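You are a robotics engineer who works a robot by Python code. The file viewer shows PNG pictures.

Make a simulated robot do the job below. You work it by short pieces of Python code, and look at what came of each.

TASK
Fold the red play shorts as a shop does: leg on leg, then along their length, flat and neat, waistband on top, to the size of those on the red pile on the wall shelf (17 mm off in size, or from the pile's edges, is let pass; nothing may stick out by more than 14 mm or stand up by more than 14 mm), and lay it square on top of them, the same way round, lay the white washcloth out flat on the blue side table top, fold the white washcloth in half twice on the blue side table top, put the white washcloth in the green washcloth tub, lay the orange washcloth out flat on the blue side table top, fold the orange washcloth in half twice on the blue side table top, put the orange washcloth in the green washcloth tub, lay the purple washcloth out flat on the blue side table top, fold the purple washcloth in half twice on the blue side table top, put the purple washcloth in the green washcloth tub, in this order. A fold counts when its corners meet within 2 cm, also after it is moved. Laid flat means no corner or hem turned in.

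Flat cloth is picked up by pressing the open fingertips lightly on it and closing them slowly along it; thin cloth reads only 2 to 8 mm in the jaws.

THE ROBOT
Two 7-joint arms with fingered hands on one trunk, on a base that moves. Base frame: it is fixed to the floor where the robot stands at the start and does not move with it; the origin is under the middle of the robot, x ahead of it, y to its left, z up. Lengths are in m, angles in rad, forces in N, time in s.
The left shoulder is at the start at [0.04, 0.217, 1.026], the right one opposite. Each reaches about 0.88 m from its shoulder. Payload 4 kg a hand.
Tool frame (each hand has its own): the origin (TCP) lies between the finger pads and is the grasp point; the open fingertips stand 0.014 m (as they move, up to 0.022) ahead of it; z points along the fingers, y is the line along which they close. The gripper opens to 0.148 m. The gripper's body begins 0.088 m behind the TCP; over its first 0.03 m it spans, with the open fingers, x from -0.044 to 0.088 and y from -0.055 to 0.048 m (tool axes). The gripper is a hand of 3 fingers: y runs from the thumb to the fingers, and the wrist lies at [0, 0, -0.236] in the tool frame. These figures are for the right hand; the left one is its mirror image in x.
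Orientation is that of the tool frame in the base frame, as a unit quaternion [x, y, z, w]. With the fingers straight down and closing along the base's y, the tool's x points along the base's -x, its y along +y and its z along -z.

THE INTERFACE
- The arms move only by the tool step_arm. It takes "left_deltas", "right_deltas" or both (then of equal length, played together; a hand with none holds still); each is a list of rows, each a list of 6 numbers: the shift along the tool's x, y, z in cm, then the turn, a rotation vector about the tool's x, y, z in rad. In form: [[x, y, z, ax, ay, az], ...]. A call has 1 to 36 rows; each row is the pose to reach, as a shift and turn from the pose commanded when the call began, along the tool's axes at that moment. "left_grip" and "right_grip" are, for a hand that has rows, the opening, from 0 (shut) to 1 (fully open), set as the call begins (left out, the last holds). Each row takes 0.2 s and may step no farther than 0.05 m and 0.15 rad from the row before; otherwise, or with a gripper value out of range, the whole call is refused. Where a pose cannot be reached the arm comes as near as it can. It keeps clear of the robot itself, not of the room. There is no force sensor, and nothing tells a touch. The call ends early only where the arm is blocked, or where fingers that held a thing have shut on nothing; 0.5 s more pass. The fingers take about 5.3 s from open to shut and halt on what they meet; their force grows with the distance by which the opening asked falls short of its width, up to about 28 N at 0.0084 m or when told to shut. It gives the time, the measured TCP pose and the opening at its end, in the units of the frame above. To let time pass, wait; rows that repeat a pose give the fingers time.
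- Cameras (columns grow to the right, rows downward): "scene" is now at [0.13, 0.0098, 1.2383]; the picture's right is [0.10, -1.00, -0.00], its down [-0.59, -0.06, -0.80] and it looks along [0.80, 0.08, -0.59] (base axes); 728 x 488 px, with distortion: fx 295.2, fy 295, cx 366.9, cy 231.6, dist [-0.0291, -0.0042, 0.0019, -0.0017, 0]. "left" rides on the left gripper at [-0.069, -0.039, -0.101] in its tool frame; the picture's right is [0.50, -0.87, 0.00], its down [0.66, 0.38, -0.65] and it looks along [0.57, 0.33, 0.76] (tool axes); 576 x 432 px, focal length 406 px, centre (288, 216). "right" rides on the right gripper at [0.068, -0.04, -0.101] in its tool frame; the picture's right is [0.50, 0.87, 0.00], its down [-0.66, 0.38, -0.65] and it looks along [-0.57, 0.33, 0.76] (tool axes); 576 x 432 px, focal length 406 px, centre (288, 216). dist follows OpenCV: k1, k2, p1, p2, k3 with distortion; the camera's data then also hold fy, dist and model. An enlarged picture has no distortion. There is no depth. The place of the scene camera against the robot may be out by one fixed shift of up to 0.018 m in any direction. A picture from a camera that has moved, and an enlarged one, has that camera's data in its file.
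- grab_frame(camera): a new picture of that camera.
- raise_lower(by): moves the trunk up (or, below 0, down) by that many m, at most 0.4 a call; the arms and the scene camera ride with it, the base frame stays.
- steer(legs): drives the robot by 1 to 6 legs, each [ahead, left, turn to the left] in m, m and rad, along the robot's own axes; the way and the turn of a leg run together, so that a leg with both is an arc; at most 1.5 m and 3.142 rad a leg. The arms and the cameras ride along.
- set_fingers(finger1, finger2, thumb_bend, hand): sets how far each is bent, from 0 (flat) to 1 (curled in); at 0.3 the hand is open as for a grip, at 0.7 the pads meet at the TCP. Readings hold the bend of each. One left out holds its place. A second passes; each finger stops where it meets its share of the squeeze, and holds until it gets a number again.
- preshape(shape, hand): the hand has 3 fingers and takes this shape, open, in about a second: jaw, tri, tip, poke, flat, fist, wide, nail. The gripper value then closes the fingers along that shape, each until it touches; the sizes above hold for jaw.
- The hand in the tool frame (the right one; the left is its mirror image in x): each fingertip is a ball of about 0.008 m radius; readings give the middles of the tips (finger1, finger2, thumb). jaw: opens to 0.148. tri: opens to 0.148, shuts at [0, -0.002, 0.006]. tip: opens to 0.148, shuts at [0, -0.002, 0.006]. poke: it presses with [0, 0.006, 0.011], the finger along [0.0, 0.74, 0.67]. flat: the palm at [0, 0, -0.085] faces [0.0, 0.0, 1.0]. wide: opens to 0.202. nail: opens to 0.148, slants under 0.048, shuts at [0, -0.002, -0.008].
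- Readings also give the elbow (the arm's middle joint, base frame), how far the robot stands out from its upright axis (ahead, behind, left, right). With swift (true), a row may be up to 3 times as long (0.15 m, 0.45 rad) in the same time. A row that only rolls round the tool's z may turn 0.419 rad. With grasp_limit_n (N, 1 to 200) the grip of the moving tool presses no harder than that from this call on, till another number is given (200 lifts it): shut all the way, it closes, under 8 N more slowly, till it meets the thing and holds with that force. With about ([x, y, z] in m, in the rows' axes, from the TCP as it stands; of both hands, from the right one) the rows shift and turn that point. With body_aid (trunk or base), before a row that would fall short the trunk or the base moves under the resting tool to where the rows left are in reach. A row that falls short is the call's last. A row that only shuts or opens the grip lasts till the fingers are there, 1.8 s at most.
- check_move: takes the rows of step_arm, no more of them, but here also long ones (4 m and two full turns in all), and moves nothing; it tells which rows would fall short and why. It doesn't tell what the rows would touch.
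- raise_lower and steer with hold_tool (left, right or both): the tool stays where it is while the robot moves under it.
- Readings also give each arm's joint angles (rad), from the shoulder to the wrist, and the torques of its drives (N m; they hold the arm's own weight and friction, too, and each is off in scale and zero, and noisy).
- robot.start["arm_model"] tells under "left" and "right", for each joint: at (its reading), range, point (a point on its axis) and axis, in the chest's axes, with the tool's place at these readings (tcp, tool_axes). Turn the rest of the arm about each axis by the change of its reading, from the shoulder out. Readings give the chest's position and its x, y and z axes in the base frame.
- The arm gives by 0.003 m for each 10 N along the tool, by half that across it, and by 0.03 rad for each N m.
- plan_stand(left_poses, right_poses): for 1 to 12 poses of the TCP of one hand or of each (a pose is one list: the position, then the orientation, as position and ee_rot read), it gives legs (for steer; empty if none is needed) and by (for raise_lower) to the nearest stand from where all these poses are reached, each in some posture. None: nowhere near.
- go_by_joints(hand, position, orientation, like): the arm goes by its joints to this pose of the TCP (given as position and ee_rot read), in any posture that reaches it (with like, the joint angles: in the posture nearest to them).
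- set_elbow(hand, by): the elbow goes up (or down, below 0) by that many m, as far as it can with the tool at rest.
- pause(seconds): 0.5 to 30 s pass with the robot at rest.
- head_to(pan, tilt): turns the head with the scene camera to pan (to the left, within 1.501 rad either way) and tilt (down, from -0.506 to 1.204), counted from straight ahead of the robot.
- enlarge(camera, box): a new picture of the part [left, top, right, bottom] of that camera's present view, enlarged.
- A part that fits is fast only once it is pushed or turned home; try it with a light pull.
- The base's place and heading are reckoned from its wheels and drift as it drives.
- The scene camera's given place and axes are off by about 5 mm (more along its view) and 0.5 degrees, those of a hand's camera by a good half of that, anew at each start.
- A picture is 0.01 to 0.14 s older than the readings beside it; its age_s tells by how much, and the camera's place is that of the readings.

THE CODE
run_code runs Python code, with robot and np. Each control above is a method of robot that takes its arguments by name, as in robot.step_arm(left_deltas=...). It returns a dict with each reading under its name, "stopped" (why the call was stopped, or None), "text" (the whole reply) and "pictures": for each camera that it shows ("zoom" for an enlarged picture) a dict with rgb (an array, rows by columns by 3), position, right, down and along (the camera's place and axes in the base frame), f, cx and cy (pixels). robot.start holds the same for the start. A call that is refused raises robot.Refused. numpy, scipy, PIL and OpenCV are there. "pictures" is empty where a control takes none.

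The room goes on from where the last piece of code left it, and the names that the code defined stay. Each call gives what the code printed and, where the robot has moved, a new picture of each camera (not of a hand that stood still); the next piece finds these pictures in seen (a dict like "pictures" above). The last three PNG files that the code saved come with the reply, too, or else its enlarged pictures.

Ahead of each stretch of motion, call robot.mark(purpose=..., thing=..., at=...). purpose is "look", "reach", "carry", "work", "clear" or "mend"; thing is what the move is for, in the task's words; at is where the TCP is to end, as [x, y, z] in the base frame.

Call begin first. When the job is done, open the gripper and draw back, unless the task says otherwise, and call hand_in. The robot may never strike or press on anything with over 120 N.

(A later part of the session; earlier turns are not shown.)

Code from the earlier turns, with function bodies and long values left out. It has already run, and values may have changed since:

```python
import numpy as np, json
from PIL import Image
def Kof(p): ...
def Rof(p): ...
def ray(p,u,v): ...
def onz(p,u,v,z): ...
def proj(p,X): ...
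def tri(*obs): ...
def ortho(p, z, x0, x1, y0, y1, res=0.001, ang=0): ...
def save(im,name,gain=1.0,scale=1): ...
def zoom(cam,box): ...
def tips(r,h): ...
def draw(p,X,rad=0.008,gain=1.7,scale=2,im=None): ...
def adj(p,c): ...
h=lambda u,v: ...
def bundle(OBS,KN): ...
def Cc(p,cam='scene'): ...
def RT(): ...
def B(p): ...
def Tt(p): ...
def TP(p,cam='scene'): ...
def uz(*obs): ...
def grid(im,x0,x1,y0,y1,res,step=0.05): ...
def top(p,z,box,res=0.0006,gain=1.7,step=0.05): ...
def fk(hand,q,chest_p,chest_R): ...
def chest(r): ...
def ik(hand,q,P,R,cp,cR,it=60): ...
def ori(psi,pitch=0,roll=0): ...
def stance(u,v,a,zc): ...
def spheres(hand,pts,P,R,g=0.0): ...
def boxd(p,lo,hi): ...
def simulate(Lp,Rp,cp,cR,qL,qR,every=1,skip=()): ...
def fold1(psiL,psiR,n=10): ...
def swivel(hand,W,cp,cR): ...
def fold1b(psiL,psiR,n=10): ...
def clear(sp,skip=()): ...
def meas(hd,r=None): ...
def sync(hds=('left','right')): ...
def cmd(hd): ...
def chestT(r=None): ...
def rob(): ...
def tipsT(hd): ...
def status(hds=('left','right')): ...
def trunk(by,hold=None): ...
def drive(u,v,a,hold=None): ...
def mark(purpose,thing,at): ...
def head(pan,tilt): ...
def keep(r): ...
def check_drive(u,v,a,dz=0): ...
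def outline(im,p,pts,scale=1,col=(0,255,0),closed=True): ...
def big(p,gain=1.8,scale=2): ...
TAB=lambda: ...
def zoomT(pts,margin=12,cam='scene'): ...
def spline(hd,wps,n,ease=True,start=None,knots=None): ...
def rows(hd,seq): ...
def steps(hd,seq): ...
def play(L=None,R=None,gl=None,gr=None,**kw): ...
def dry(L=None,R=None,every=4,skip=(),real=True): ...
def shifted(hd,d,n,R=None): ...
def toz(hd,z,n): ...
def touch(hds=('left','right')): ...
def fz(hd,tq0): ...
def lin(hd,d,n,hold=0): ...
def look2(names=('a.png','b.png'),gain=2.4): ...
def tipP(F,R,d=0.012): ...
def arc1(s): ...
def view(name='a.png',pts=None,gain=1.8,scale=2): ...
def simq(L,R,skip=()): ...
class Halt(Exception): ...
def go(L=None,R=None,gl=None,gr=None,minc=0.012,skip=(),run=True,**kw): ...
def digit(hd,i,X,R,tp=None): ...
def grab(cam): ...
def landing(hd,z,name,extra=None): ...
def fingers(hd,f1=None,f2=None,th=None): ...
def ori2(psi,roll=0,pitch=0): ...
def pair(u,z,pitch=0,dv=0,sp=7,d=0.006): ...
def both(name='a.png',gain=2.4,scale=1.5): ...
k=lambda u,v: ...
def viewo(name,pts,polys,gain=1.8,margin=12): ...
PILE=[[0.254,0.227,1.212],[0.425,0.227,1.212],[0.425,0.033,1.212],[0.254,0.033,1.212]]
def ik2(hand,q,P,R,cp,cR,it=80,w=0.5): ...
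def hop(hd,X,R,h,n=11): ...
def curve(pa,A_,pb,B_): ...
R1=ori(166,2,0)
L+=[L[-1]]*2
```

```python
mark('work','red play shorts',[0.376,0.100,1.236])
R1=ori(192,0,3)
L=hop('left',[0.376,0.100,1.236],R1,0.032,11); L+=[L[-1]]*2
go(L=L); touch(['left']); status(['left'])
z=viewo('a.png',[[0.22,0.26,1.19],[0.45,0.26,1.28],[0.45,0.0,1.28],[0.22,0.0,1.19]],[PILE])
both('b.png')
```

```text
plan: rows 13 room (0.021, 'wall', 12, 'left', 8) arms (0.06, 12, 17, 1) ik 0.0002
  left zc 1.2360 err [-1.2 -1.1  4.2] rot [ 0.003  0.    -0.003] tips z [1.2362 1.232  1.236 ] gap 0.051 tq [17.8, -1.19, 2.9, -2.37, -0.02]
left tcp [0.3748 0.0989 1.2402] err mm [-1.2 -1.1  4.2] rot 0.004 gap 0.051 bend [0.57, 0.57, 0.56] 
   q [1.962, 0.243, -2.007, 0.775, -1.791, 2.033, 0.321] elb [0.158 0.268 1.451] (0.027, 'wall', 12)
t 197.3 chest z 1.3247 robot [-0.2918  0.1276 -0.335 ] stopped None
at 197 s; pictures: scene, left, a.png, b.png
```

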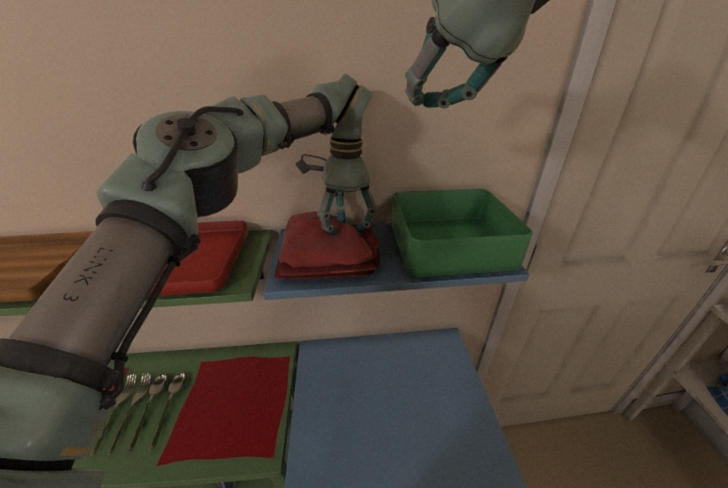

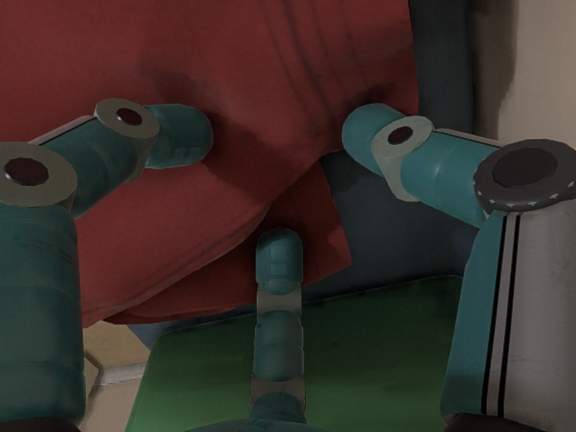

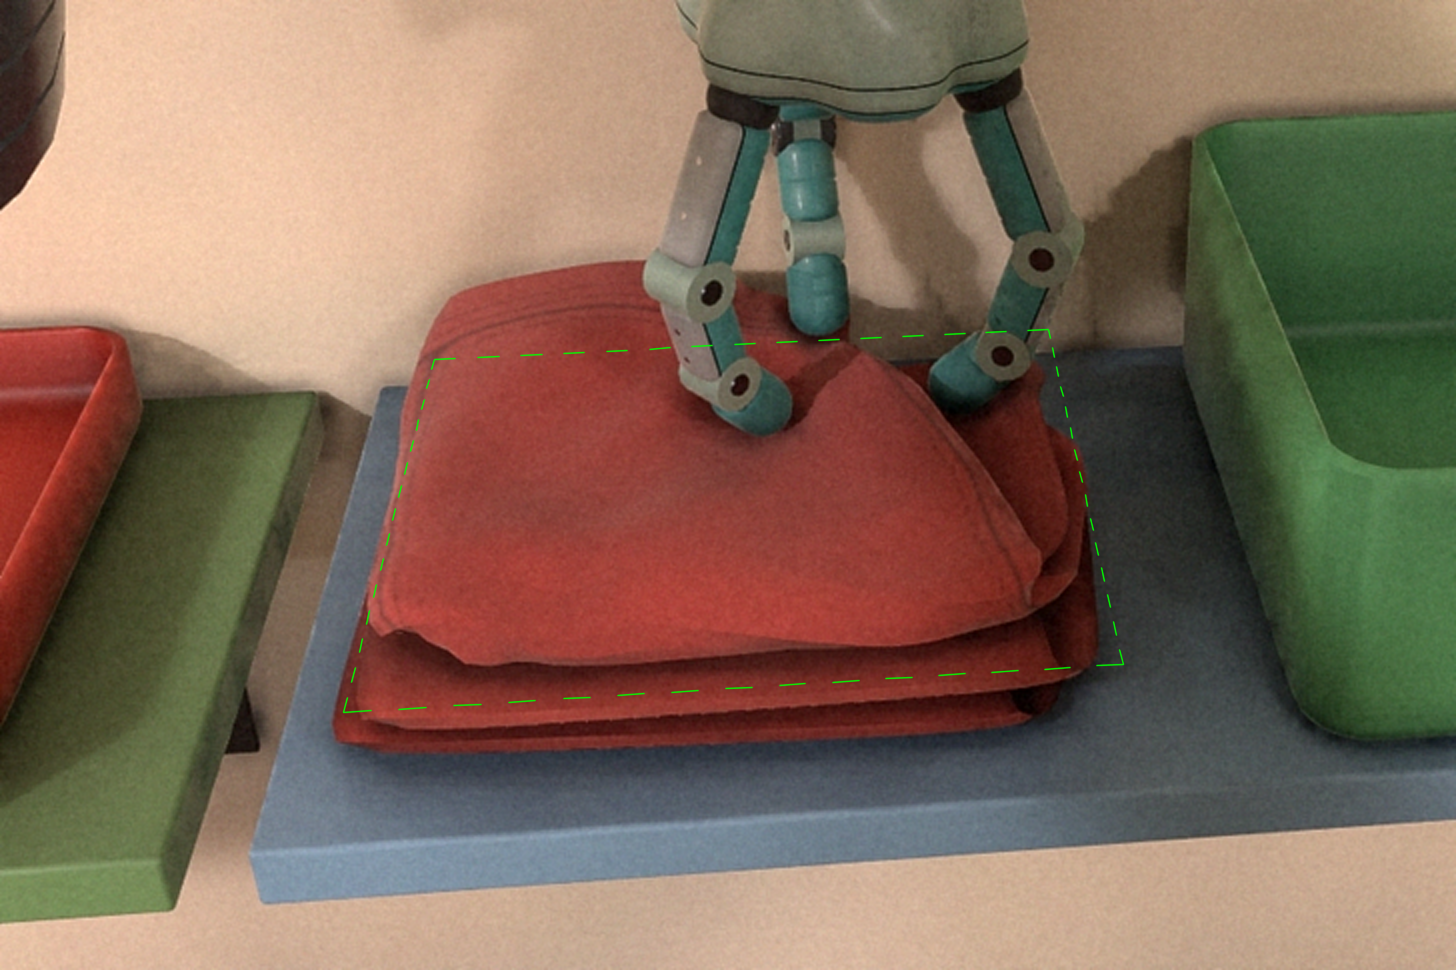

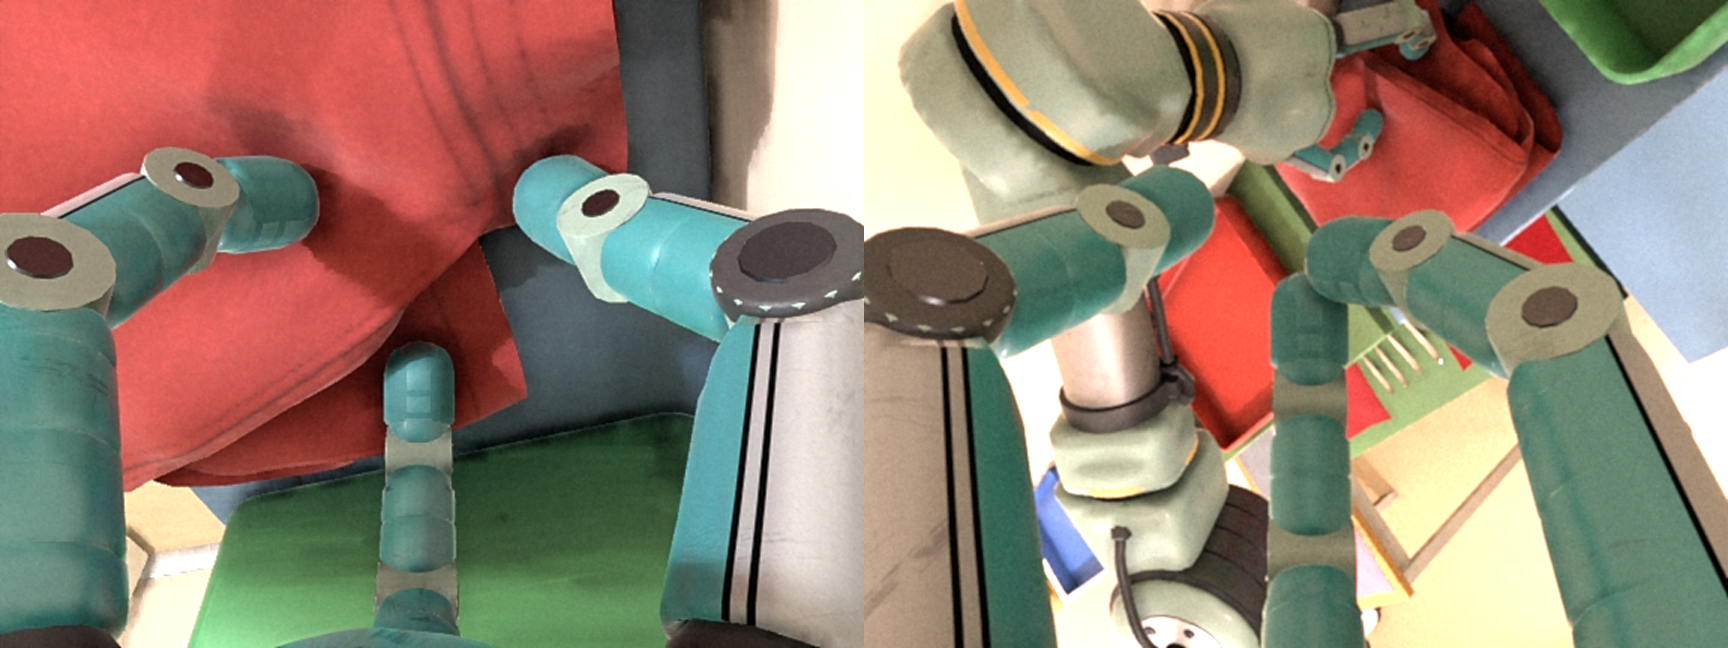

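```python
mark('reach','red play shorts',[0.288,0.165,1.285])
L=spline('left',[([0.372,0.103,1.27],ori(191,0,2)),([0.288,0.165,1.285],ori(182))],8,knots=[0.35,1])
go(L=L); status(['left'])
z=viewo('a.png',[[0.22,0.26,1.19],[0.45,0.26,1.28],[0.45,0.0,1.28],[0.22,0.0,1.19]],[PILE])
Lq=TP(grab('left'),'left'); Rq=TP(grab('right'),'right')
Rz_=TP(zoom('right',[240,0,480,180]),'right')
save(big(Lq,2.4,2),'b.png'); save(big(Rz_,2.4,2),'c.png'); print(Rz_['rgb'].shape)
```

```text
plan: rows 8 room (0.021, 'wall', 12, 'left', 0) arms (0.102, 12, 17, 5) ik 0.0002
left tcp [0.2869 0.1647 1.2857] err mm [-1.1 -0.3  0.7] rot 0.003 gap 0.0497 bend [0.56, 0.57, 0.56] 
   q [2.155, 0.59, -1.92, 1.431, -1.766, 2.005, 0.478] elb [0.135 0.402 1.492] (0.084, 'shelf', 17)
t 199.6 chest z 1.3246 robot [-0.2919  0.1276 -0.335 ] stopped None
(432, 576, 3)
at 200 s; pictures: scene, left, a.png, b.png, c.png
```

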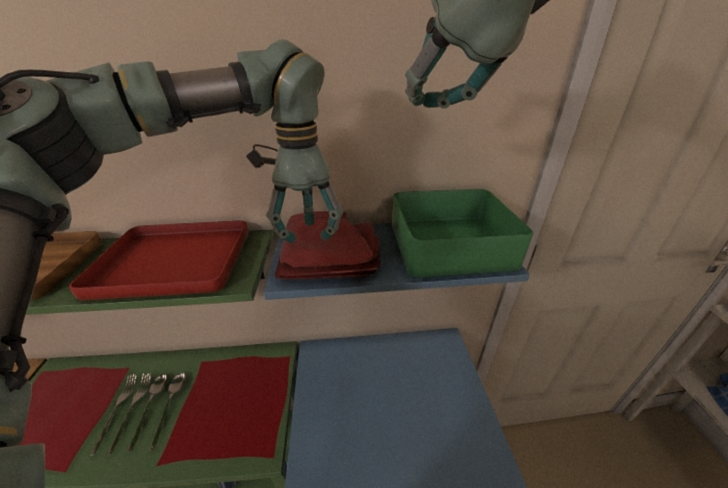

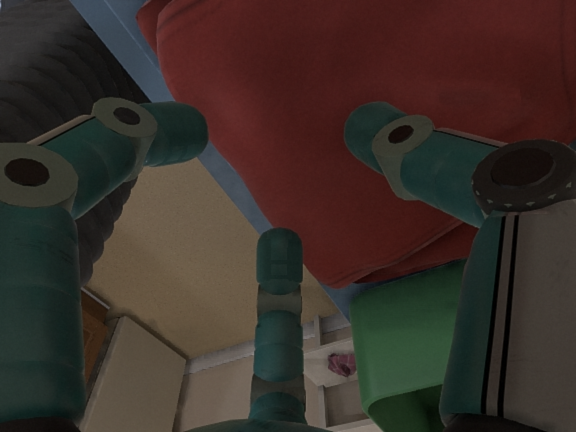

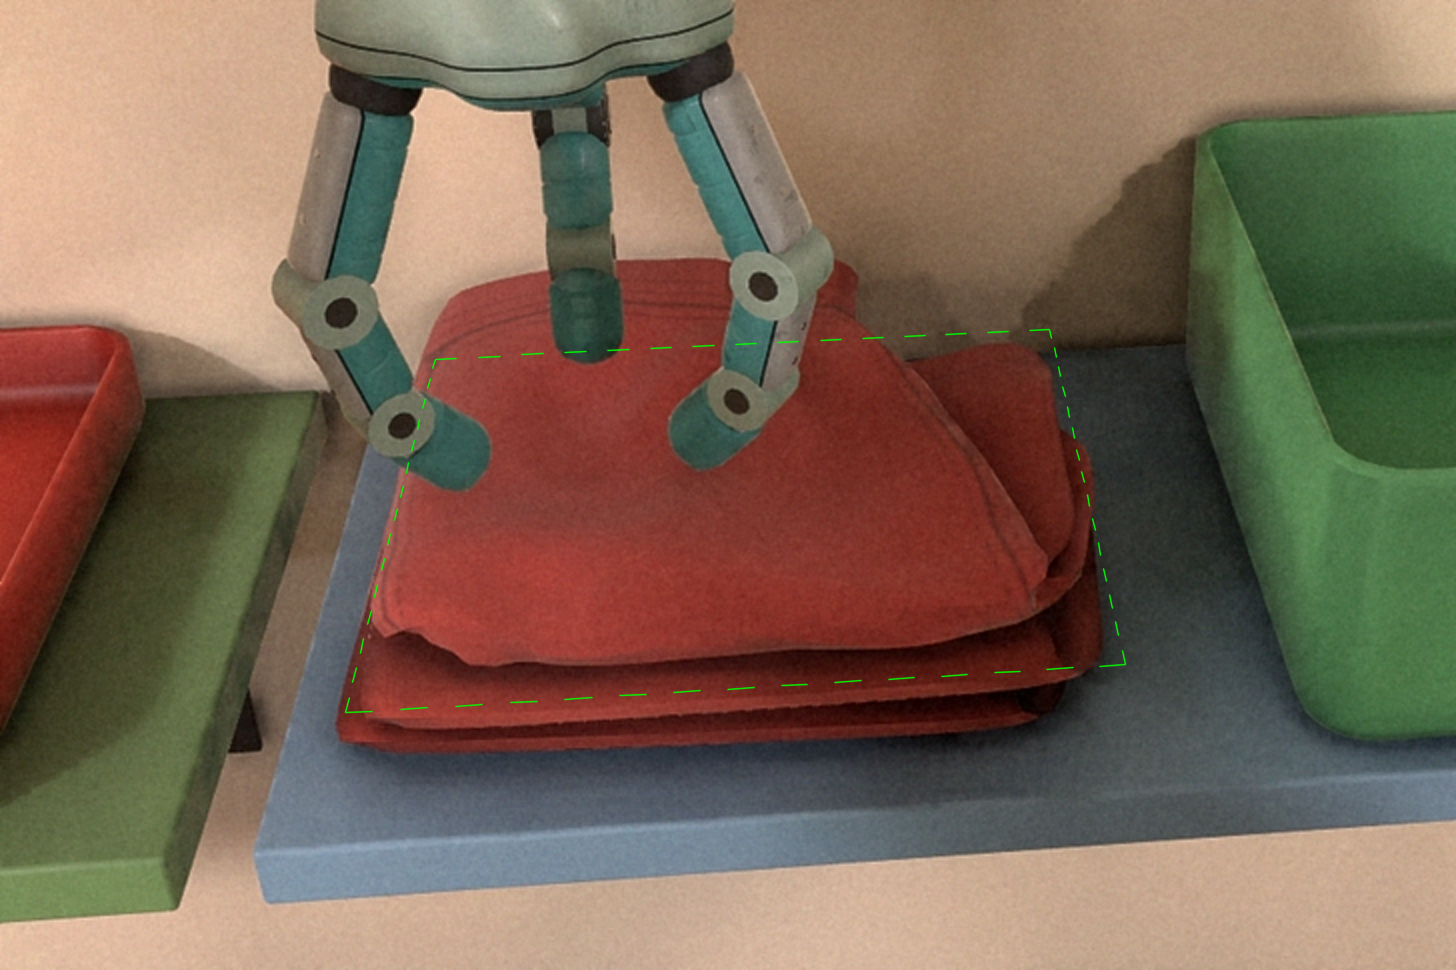

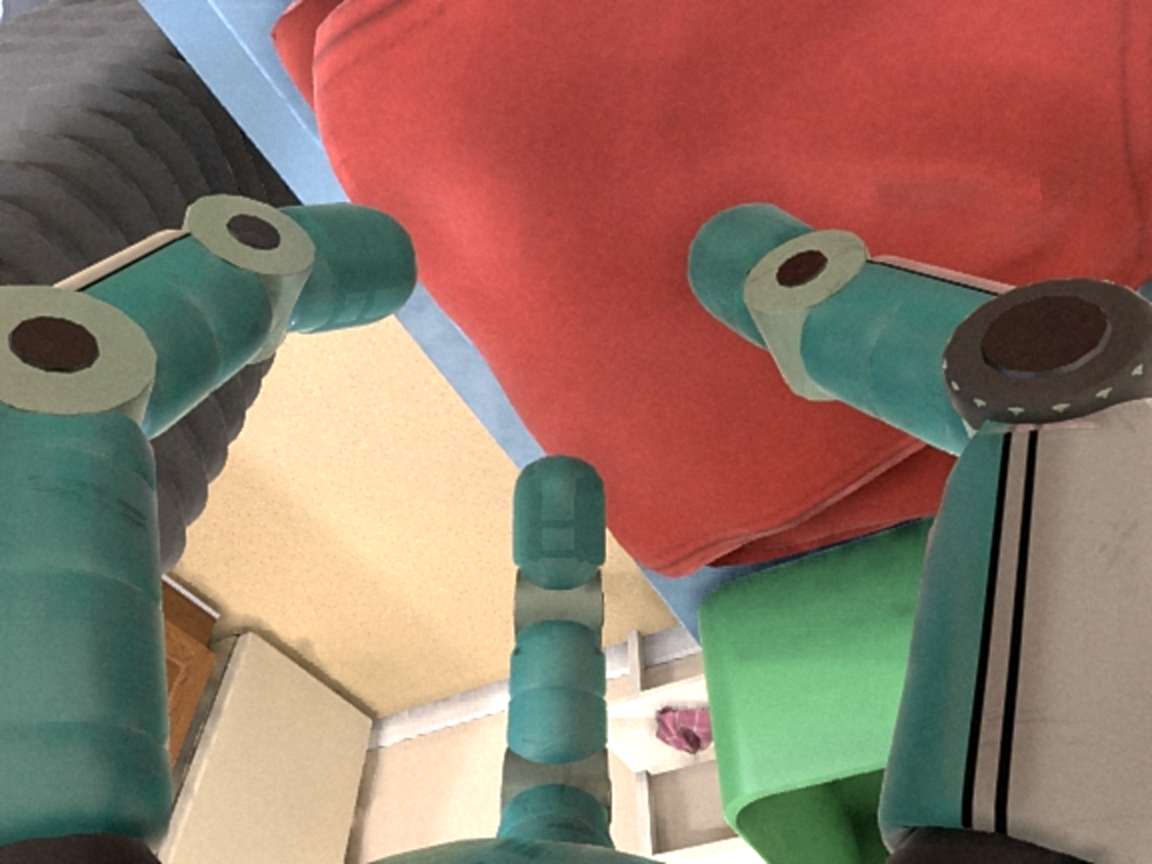

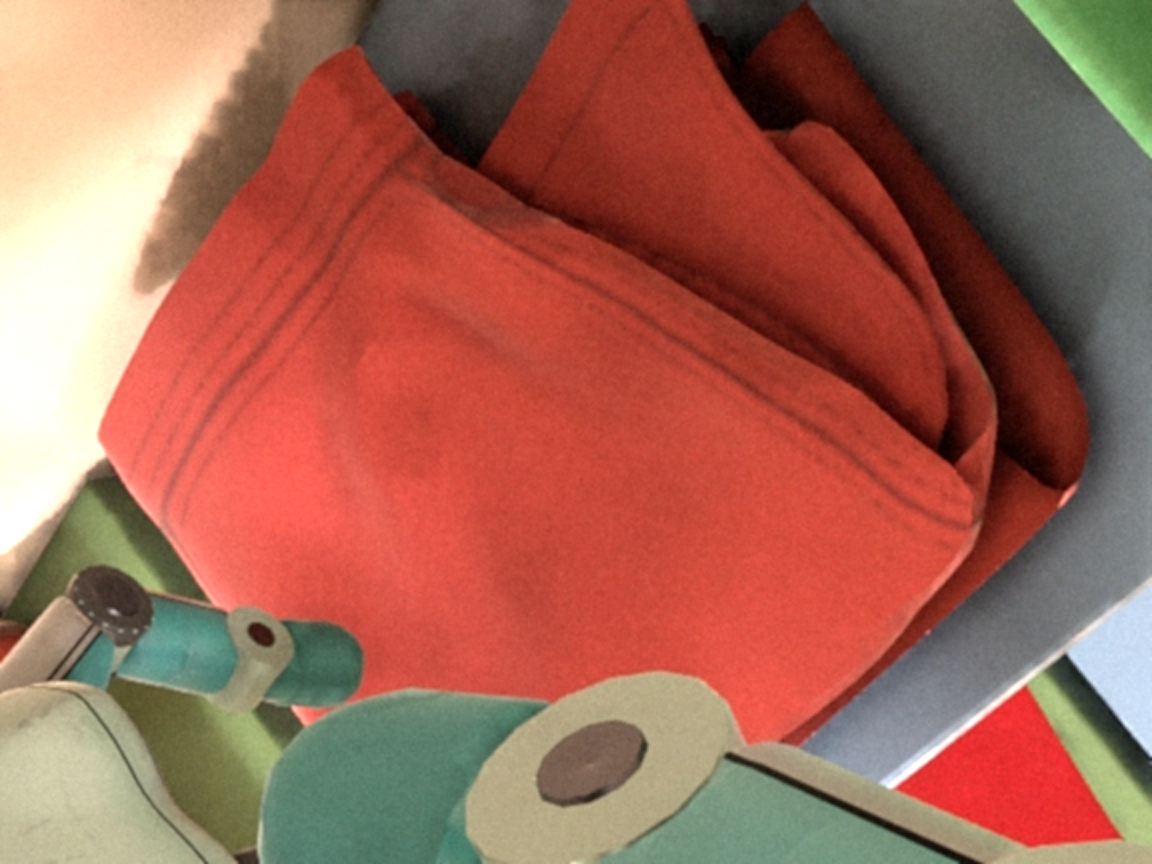

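```python
print('hip corner',tri((z,*h(1046,556)),(Rz_,*h(972,492))))
print('waist corner',tri((z,*h(856,274)),(Rz_,*h(360,48))))
print('seam front',tri((z,*h(1034,600)),(Rz_,*h(972,525))))
print('hip seam'); curve(z,[(1010,545),(985,480),(950,425),(915,375),(880,340)],Rz_,[(972,525),(930,510),(870,470),(780,410),(690,350),(600,292),(520,248),(450,208),(400,175)])
print('leg edge'); curve(z,[(1068,520),(1062,450),(1052,380)],Rz_,[(938,450),(946,400),(935,340),(900,280),(840,210),(770,140),(720,70),(690,0)])
print('front silhouettes'); curve(z,[(480,664),(600,661),(750,652),(900,646),(990,626)],Lq,[(316,40),(316,110),(350,200),(420,285),(480,350),(540,450),(610,530),(660,572)])
```

```text
hip corner (array([0.2599, 0.0526, 1.2428]), [0.0002, 0.0002])
waist corner (array([0.4182, 0.0943, 1.2389]), [0.0001, 0.0001])
seam front (array([0.2556, 0.0578, 1.2342]), [0.002, 0.002])
hip seam
(1010, 545) (array([0.2652, 0.0611, 1.243 ]), [0.0001, 0.0001])
(985, 480) (array([0.287 , 0.0655, 1.2483]), [0.0001, 0.0001])
(950, 425) (array([0.3118, 0.0726, 1.2497]), [0.0, 0.0])
(915, 375) (array([0.3371, 0.0804, 1.2503]), [0.0, 0.0])
(880, 340) (array([0.3585, 0.089 , 1.2495]), [0.0001, 0.0001])
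leg edge
(1068, 520) (array([0.2853, 0.0441, 1.2355]), [0.0, 0.0])
(1062, 450) (array([0.3175, 0.0418, 1.236 ]), [0.0001, 0.0001])
(1052, 380) (array([0.3488, 0.0411, 1.2394]), [0.0, 0.0])
front silhouettes
(480, 664) (array([0.2509, 0.1917, 1.227 ]), [0.0001, 0.0001])
(600, 661) (array([0.2508, 0.1633, 1.2256]), [0.0002, 0.0002])
(750, 652) (array([0.2515, 0.1267, 1.2251]), [0.0, 0.0])
(900, 646) (array([0.2507, 0.0898, 1.2249]), [0.0001, 0.0001])
(990, 626) (array([0.2539, 0.0672, 1.227 ]), [0.0002, 0.0002])
at 200 s; pictures: none, as the robot has not moved
```

```python
mark('work','red play shorts',[0.326,0.096,1.2365])
R1=ori(167)
L=spline('left',[([0.323,0.101,1.275],ori(168)),([0.326,0.096,1.258],R1),([0.326,0.096,1.2365],R1)],9,knots=[0.5,0.7,1]); L+=[L[-1]]*6
go(L=L); touch(['left'])
z1=viewo('b.png',[[0.22,0.26,1.19],[0.45,0.26,1.28],[0.45,0.0,1.28],[0.22,0.0,1.19]],[PILE])
mark('work','red play shorts',[0.293,0.086,1.2365])
L=hop('left',[0.293,0.086,1.2365],R1,0.034,10); L+=[L[-1]]*6
go(L=L); touch(['left'])
z=viewo('a.png',[[0.22,0.26,1.19],[0.45,0.26,1.28],[0.45,0.0,1.28],[0.22,0.0,1.19]],[PILE])
both('c.png')
```

```text
plan: rows 15 room (0.034, 'shelf', 17, 'left', 8) arms (0.073, 12, 17, 4) ik 0.0002
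  left zc 1.2365 err [-1.2 -1.   5.3] rot [-0.001 -0.001 -0.002] tips z [1.2357 1.2358 1.2362] gap 0.0497 tq [15.31, -1.84, 3.94, -1.61, 0.24]
plan: rows 16 room (0.034, 'shelf', 17, 'left', 9) arms (0.047, 12, 17, 6) ik 0.0002
  left zc 1.2365 err [-1.1 -0.   5.1] rot [-0.001 -0.001 -0.003] tips z [1.2347 1.2347 1.236 ] gap 0.0506 tq [14.6, -2.29, 4.27, -1.72, 0.34]
at 206 s; pictures: scene, left, b.png, a.png, c.png
```

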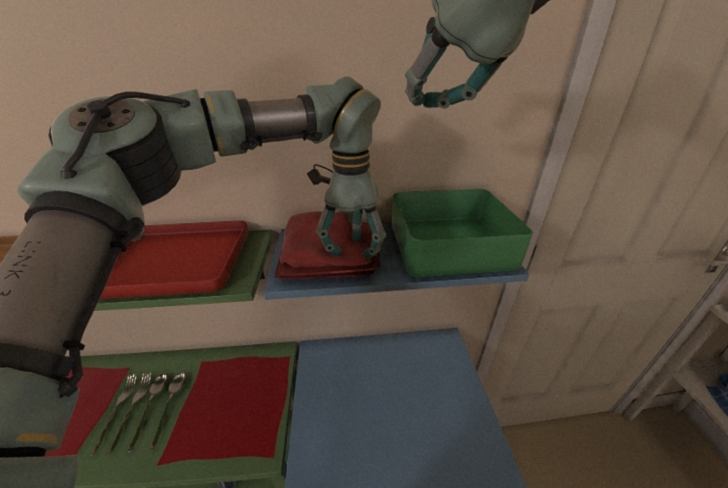

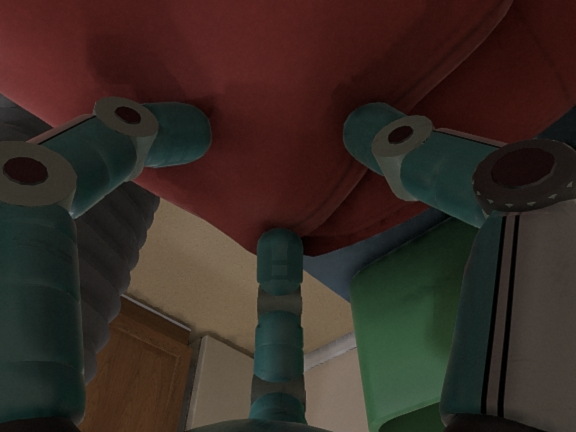

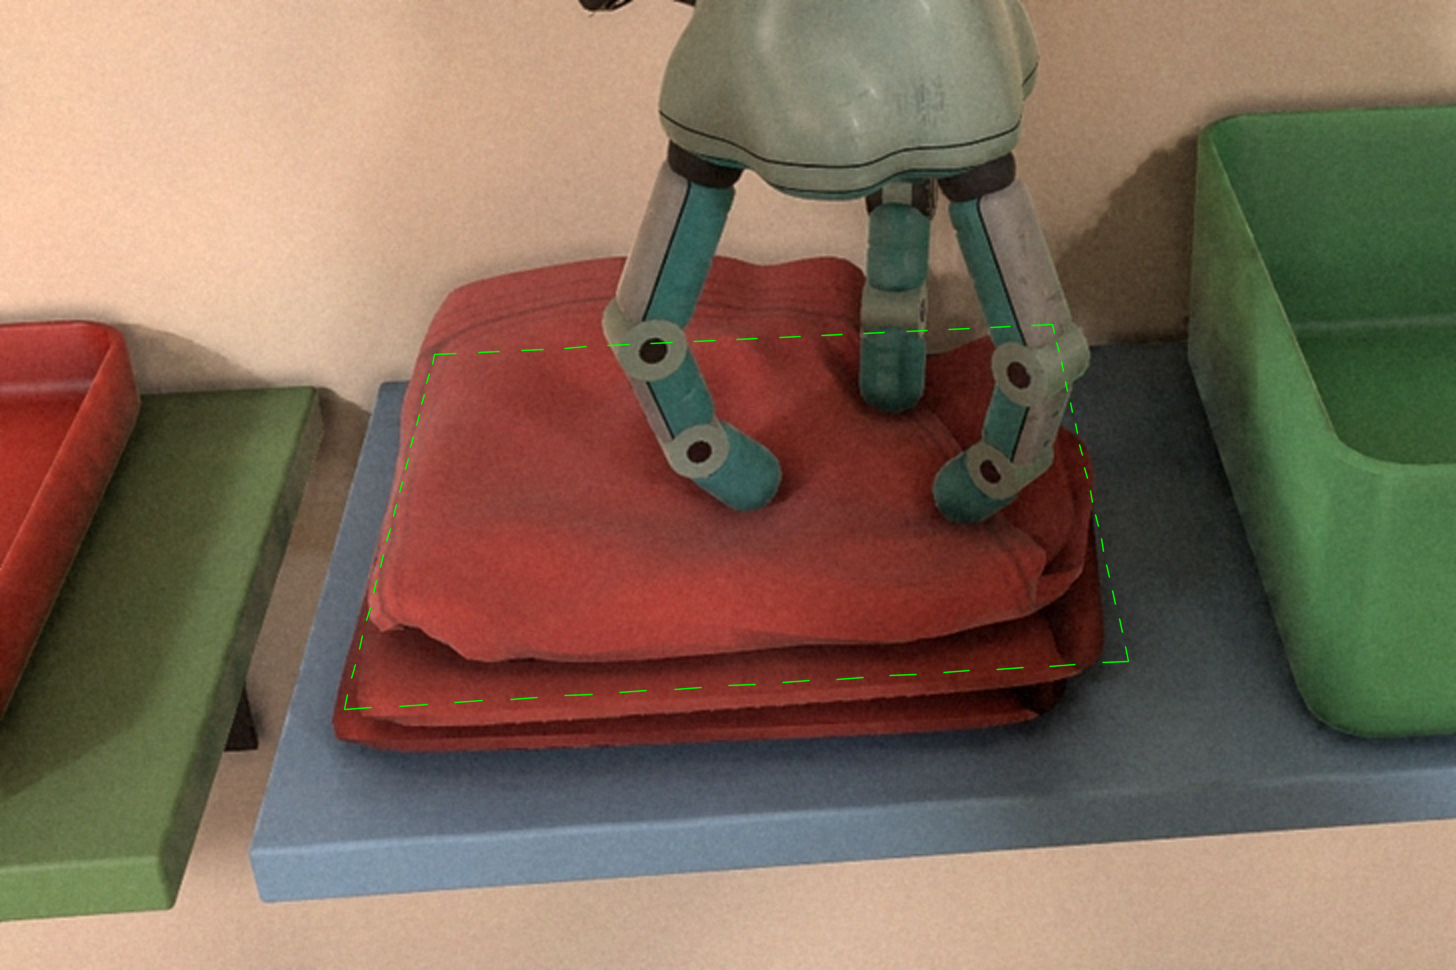

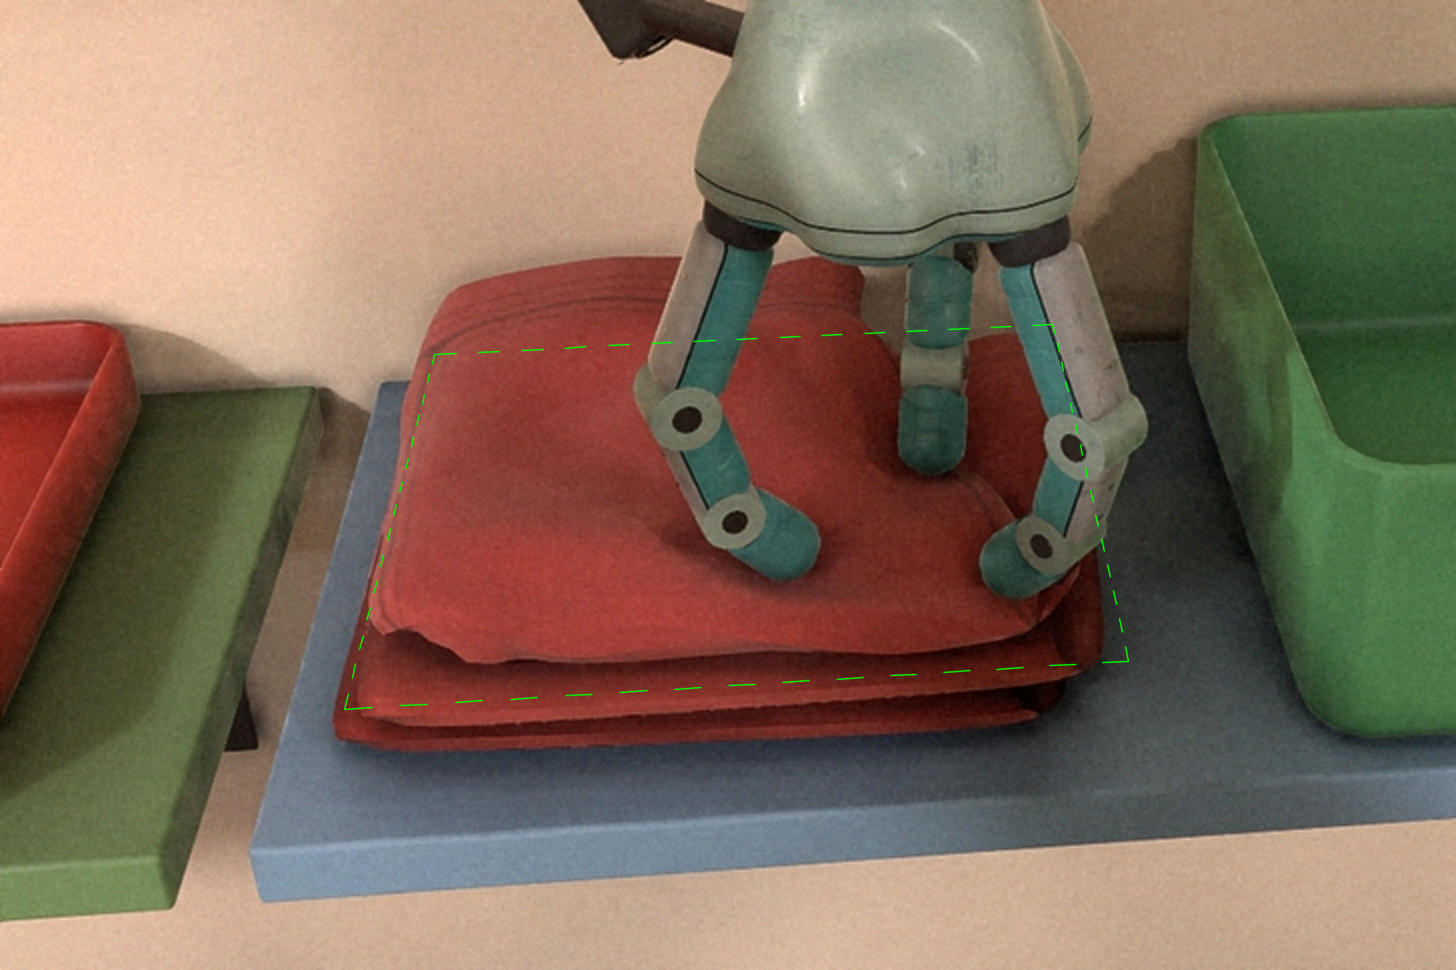

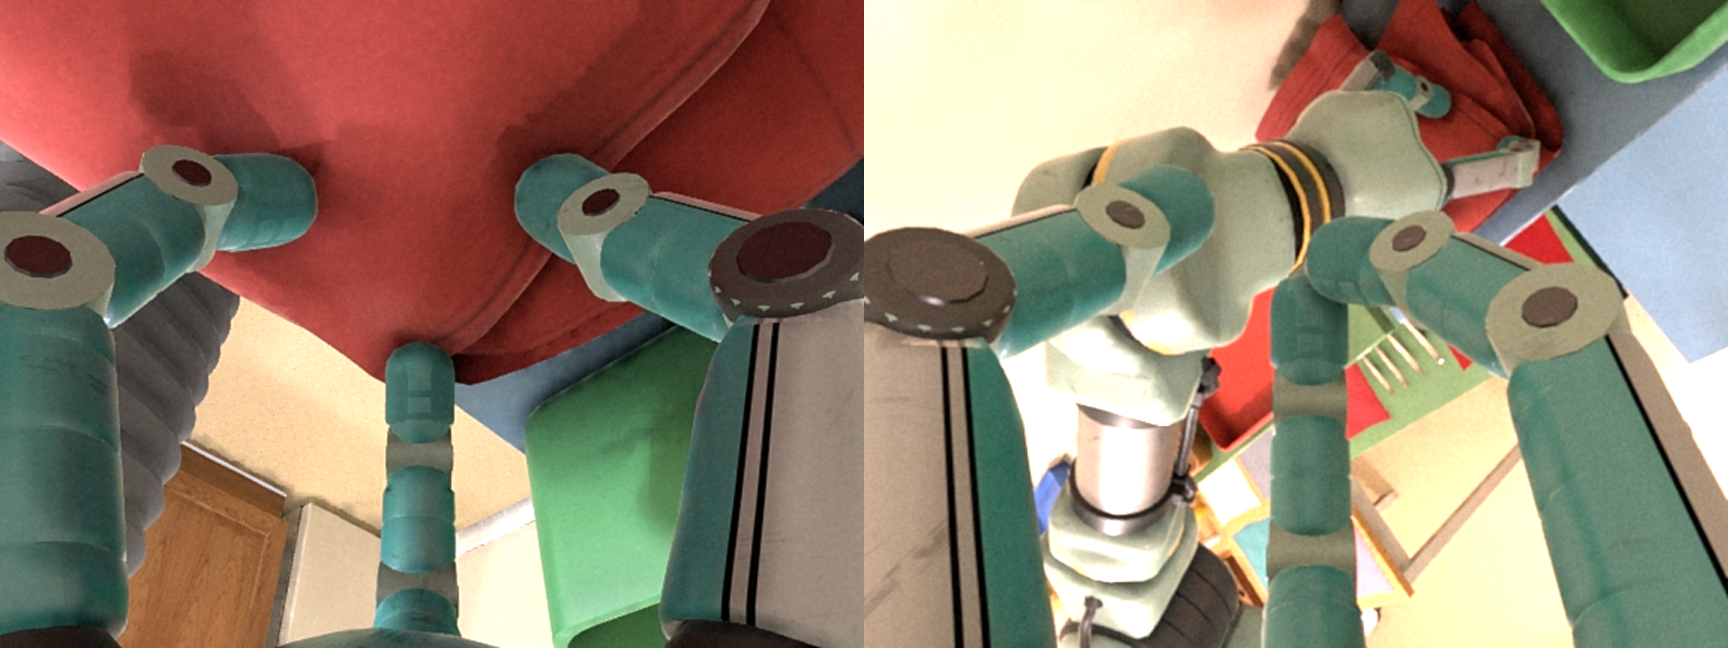

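```python
mark('clear','red play shorts',[0.235,0.20,1.30])
L=spline('left',[([0.291,0.089,1.268],ori(168)),([0.235,0.20,1.30],ori(185))],9,knots=[0.35,1])
go(L=L); status(['left'])
z=viewo('a.png',[[0.22,0.26,1.19],[0.45,0.26,1.28],[0.45,0.0,1.28],[0.22,0.0,1.19]],[PILE])
Lq=TP(grab('left'),'left')
Rz_=TP(zoom('right',[240,0,480,180]),'right')
save(big(Lq,2.4,2),'b.png'); save(big(Rz_,2.4,2),'c.png')
```

```text
plan: rows 9 room (0.038, 'shelf', 17, 'left', 0) arms (0.046, 12, 17, 2) ik 0.0002
left tcp [0.2342 0.1999 1.3007] err mm [-0.8 -0.1  0.7] rot 0.008 gap 0.0499 bend [0.57, 0.56, 0.57] 
   q [2.241, 0.728, -1.89, 1.682, -1.759, 2.039, 0.634] elb [0.113 0.454 1.499] (0.099, 'shelf', 17)
t 208.9 chest z 1.3246 robot [-0.2918  0.1276 -0.335 ] stopped None
at 209 s; pictures: scene, left, a.png, b.png, c.png
```

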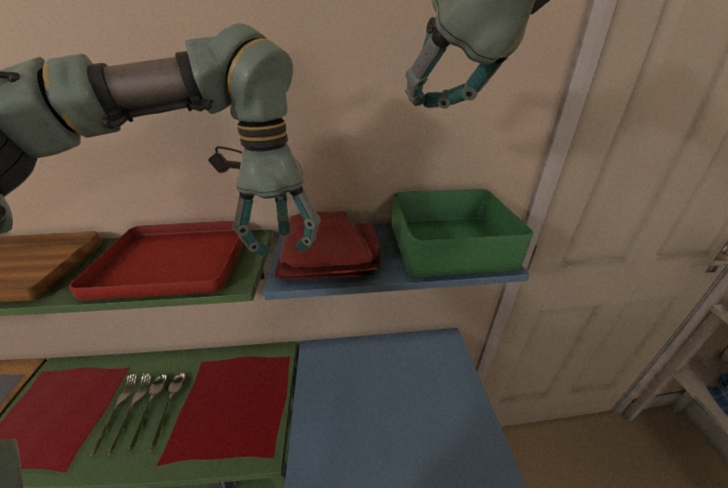

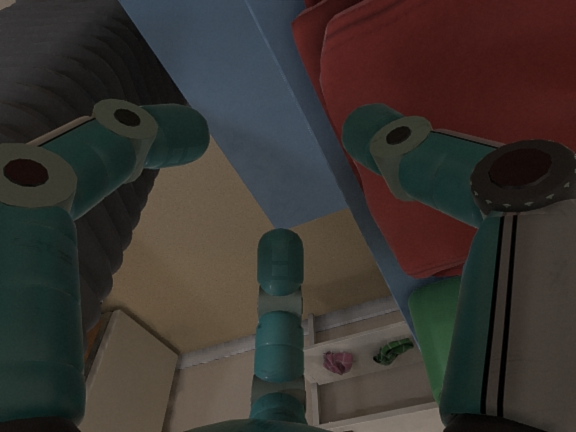

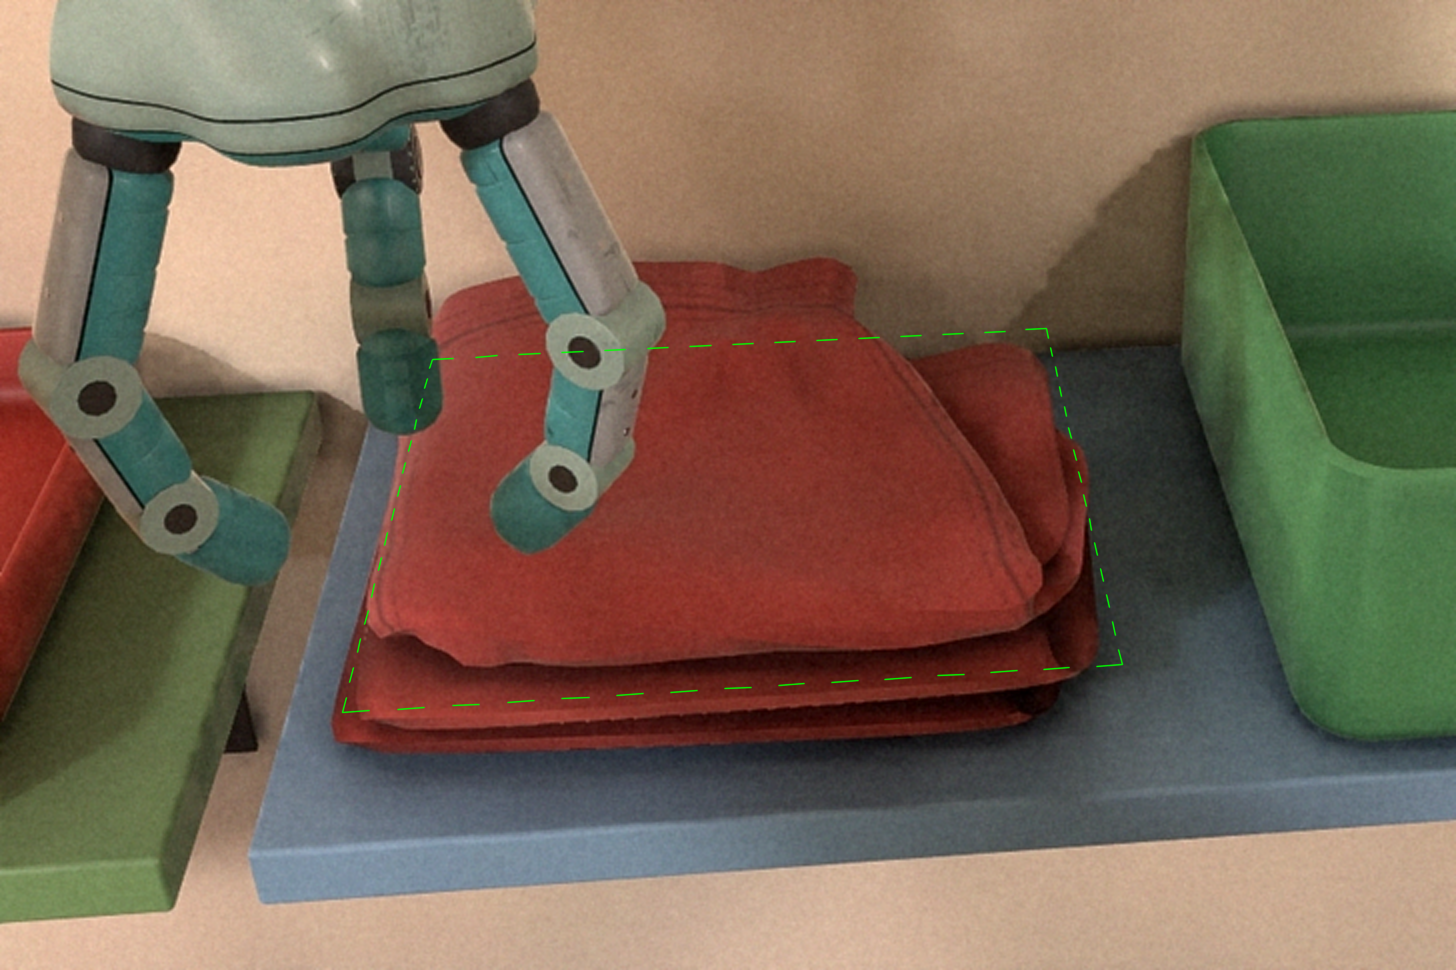

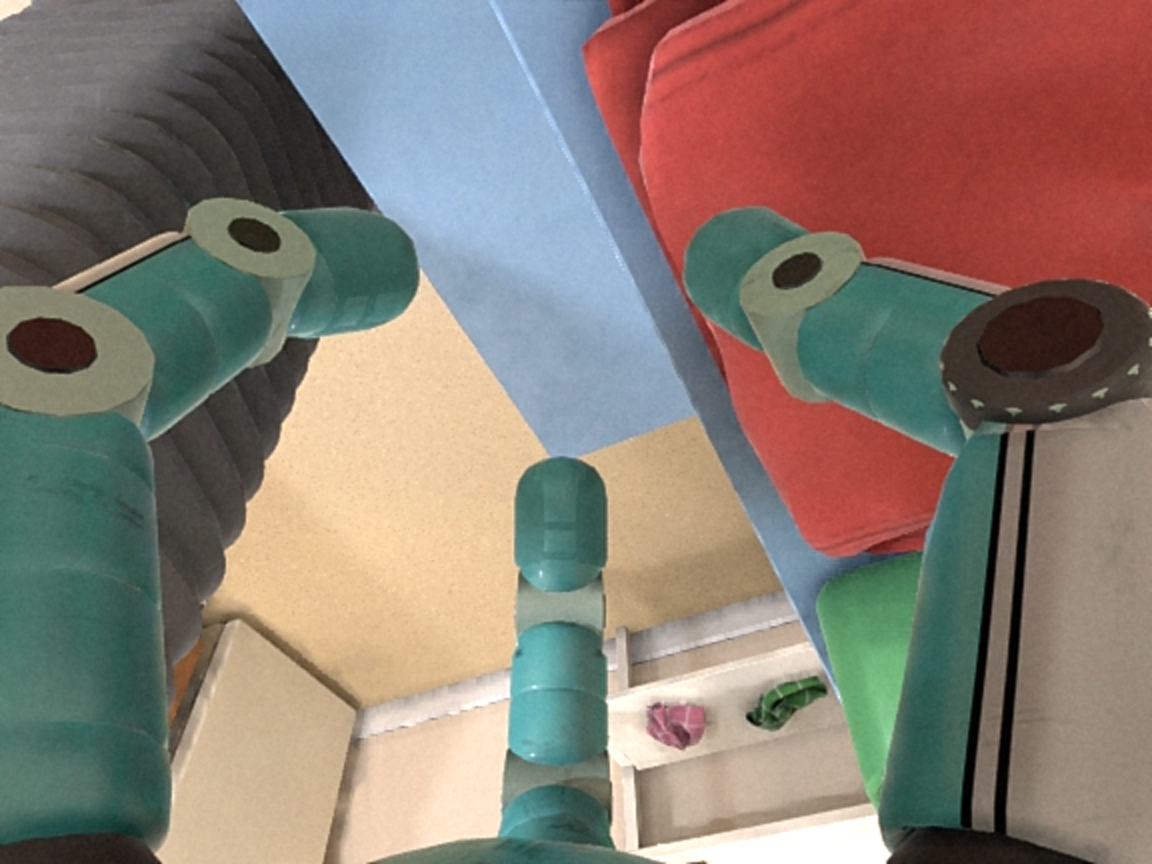

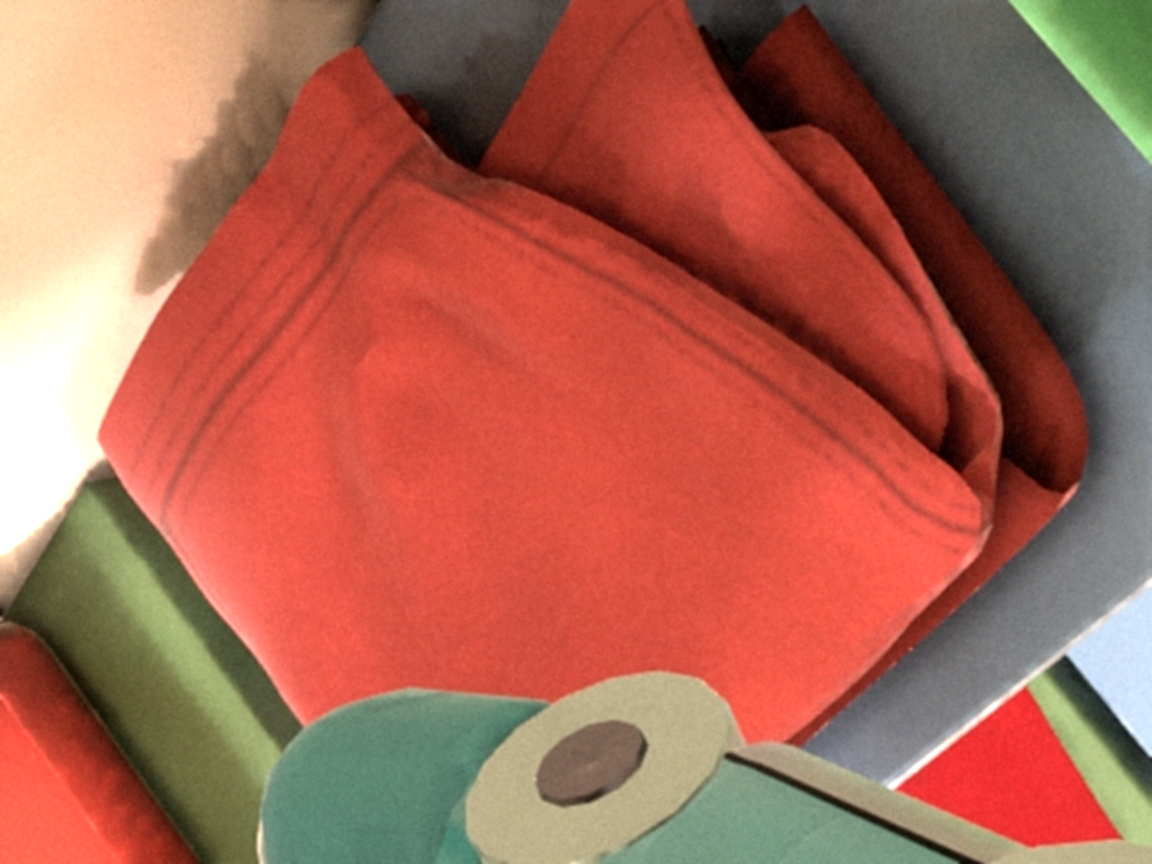

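```python
z2=TP(zoomT([[0.25,0.11,1.21],[0.43,0.11,1.26],[0.43,0.03,1.26],[0.25,0.03,1.21]],4))
def stack(cam,box,n=6):
    ps=[zoom(cam,box) for _ in range(n)]; p=dict(ps[0]); p['rgb']=np.mean([q['rgb'] for q in ps],0); return TP(p,cam)
p0=TP(grab('scene')); uv=proj(p0,[[0.25,0.11,1.21],[0.43,0.11,1.26],[0.43,0.03,1.26],[0.25,0.03,1.21]]); box=[*(uv.min(0)-4),*(uv.max(0)+4)]
z2=stack('scene',box); print(z2['rgb'].shape)
im=big(z2,2.4,2)
for zz,col in((1.24,(0,255,0)),(1.25,(255,255,0))):
    pts=[onz(Rz_,*h(*p),zz) for p in [(972,529),(930,512),(870,468),(780,392),(690,333),(600,280),(520,238),(450,198),(400,170)]]
    im=outline(im,z2,pts,2,col,False)
Image.fromarray(im).save('a.png')
```

```text
(485, 728, 3)
at 209 s; pictures: a.png
```

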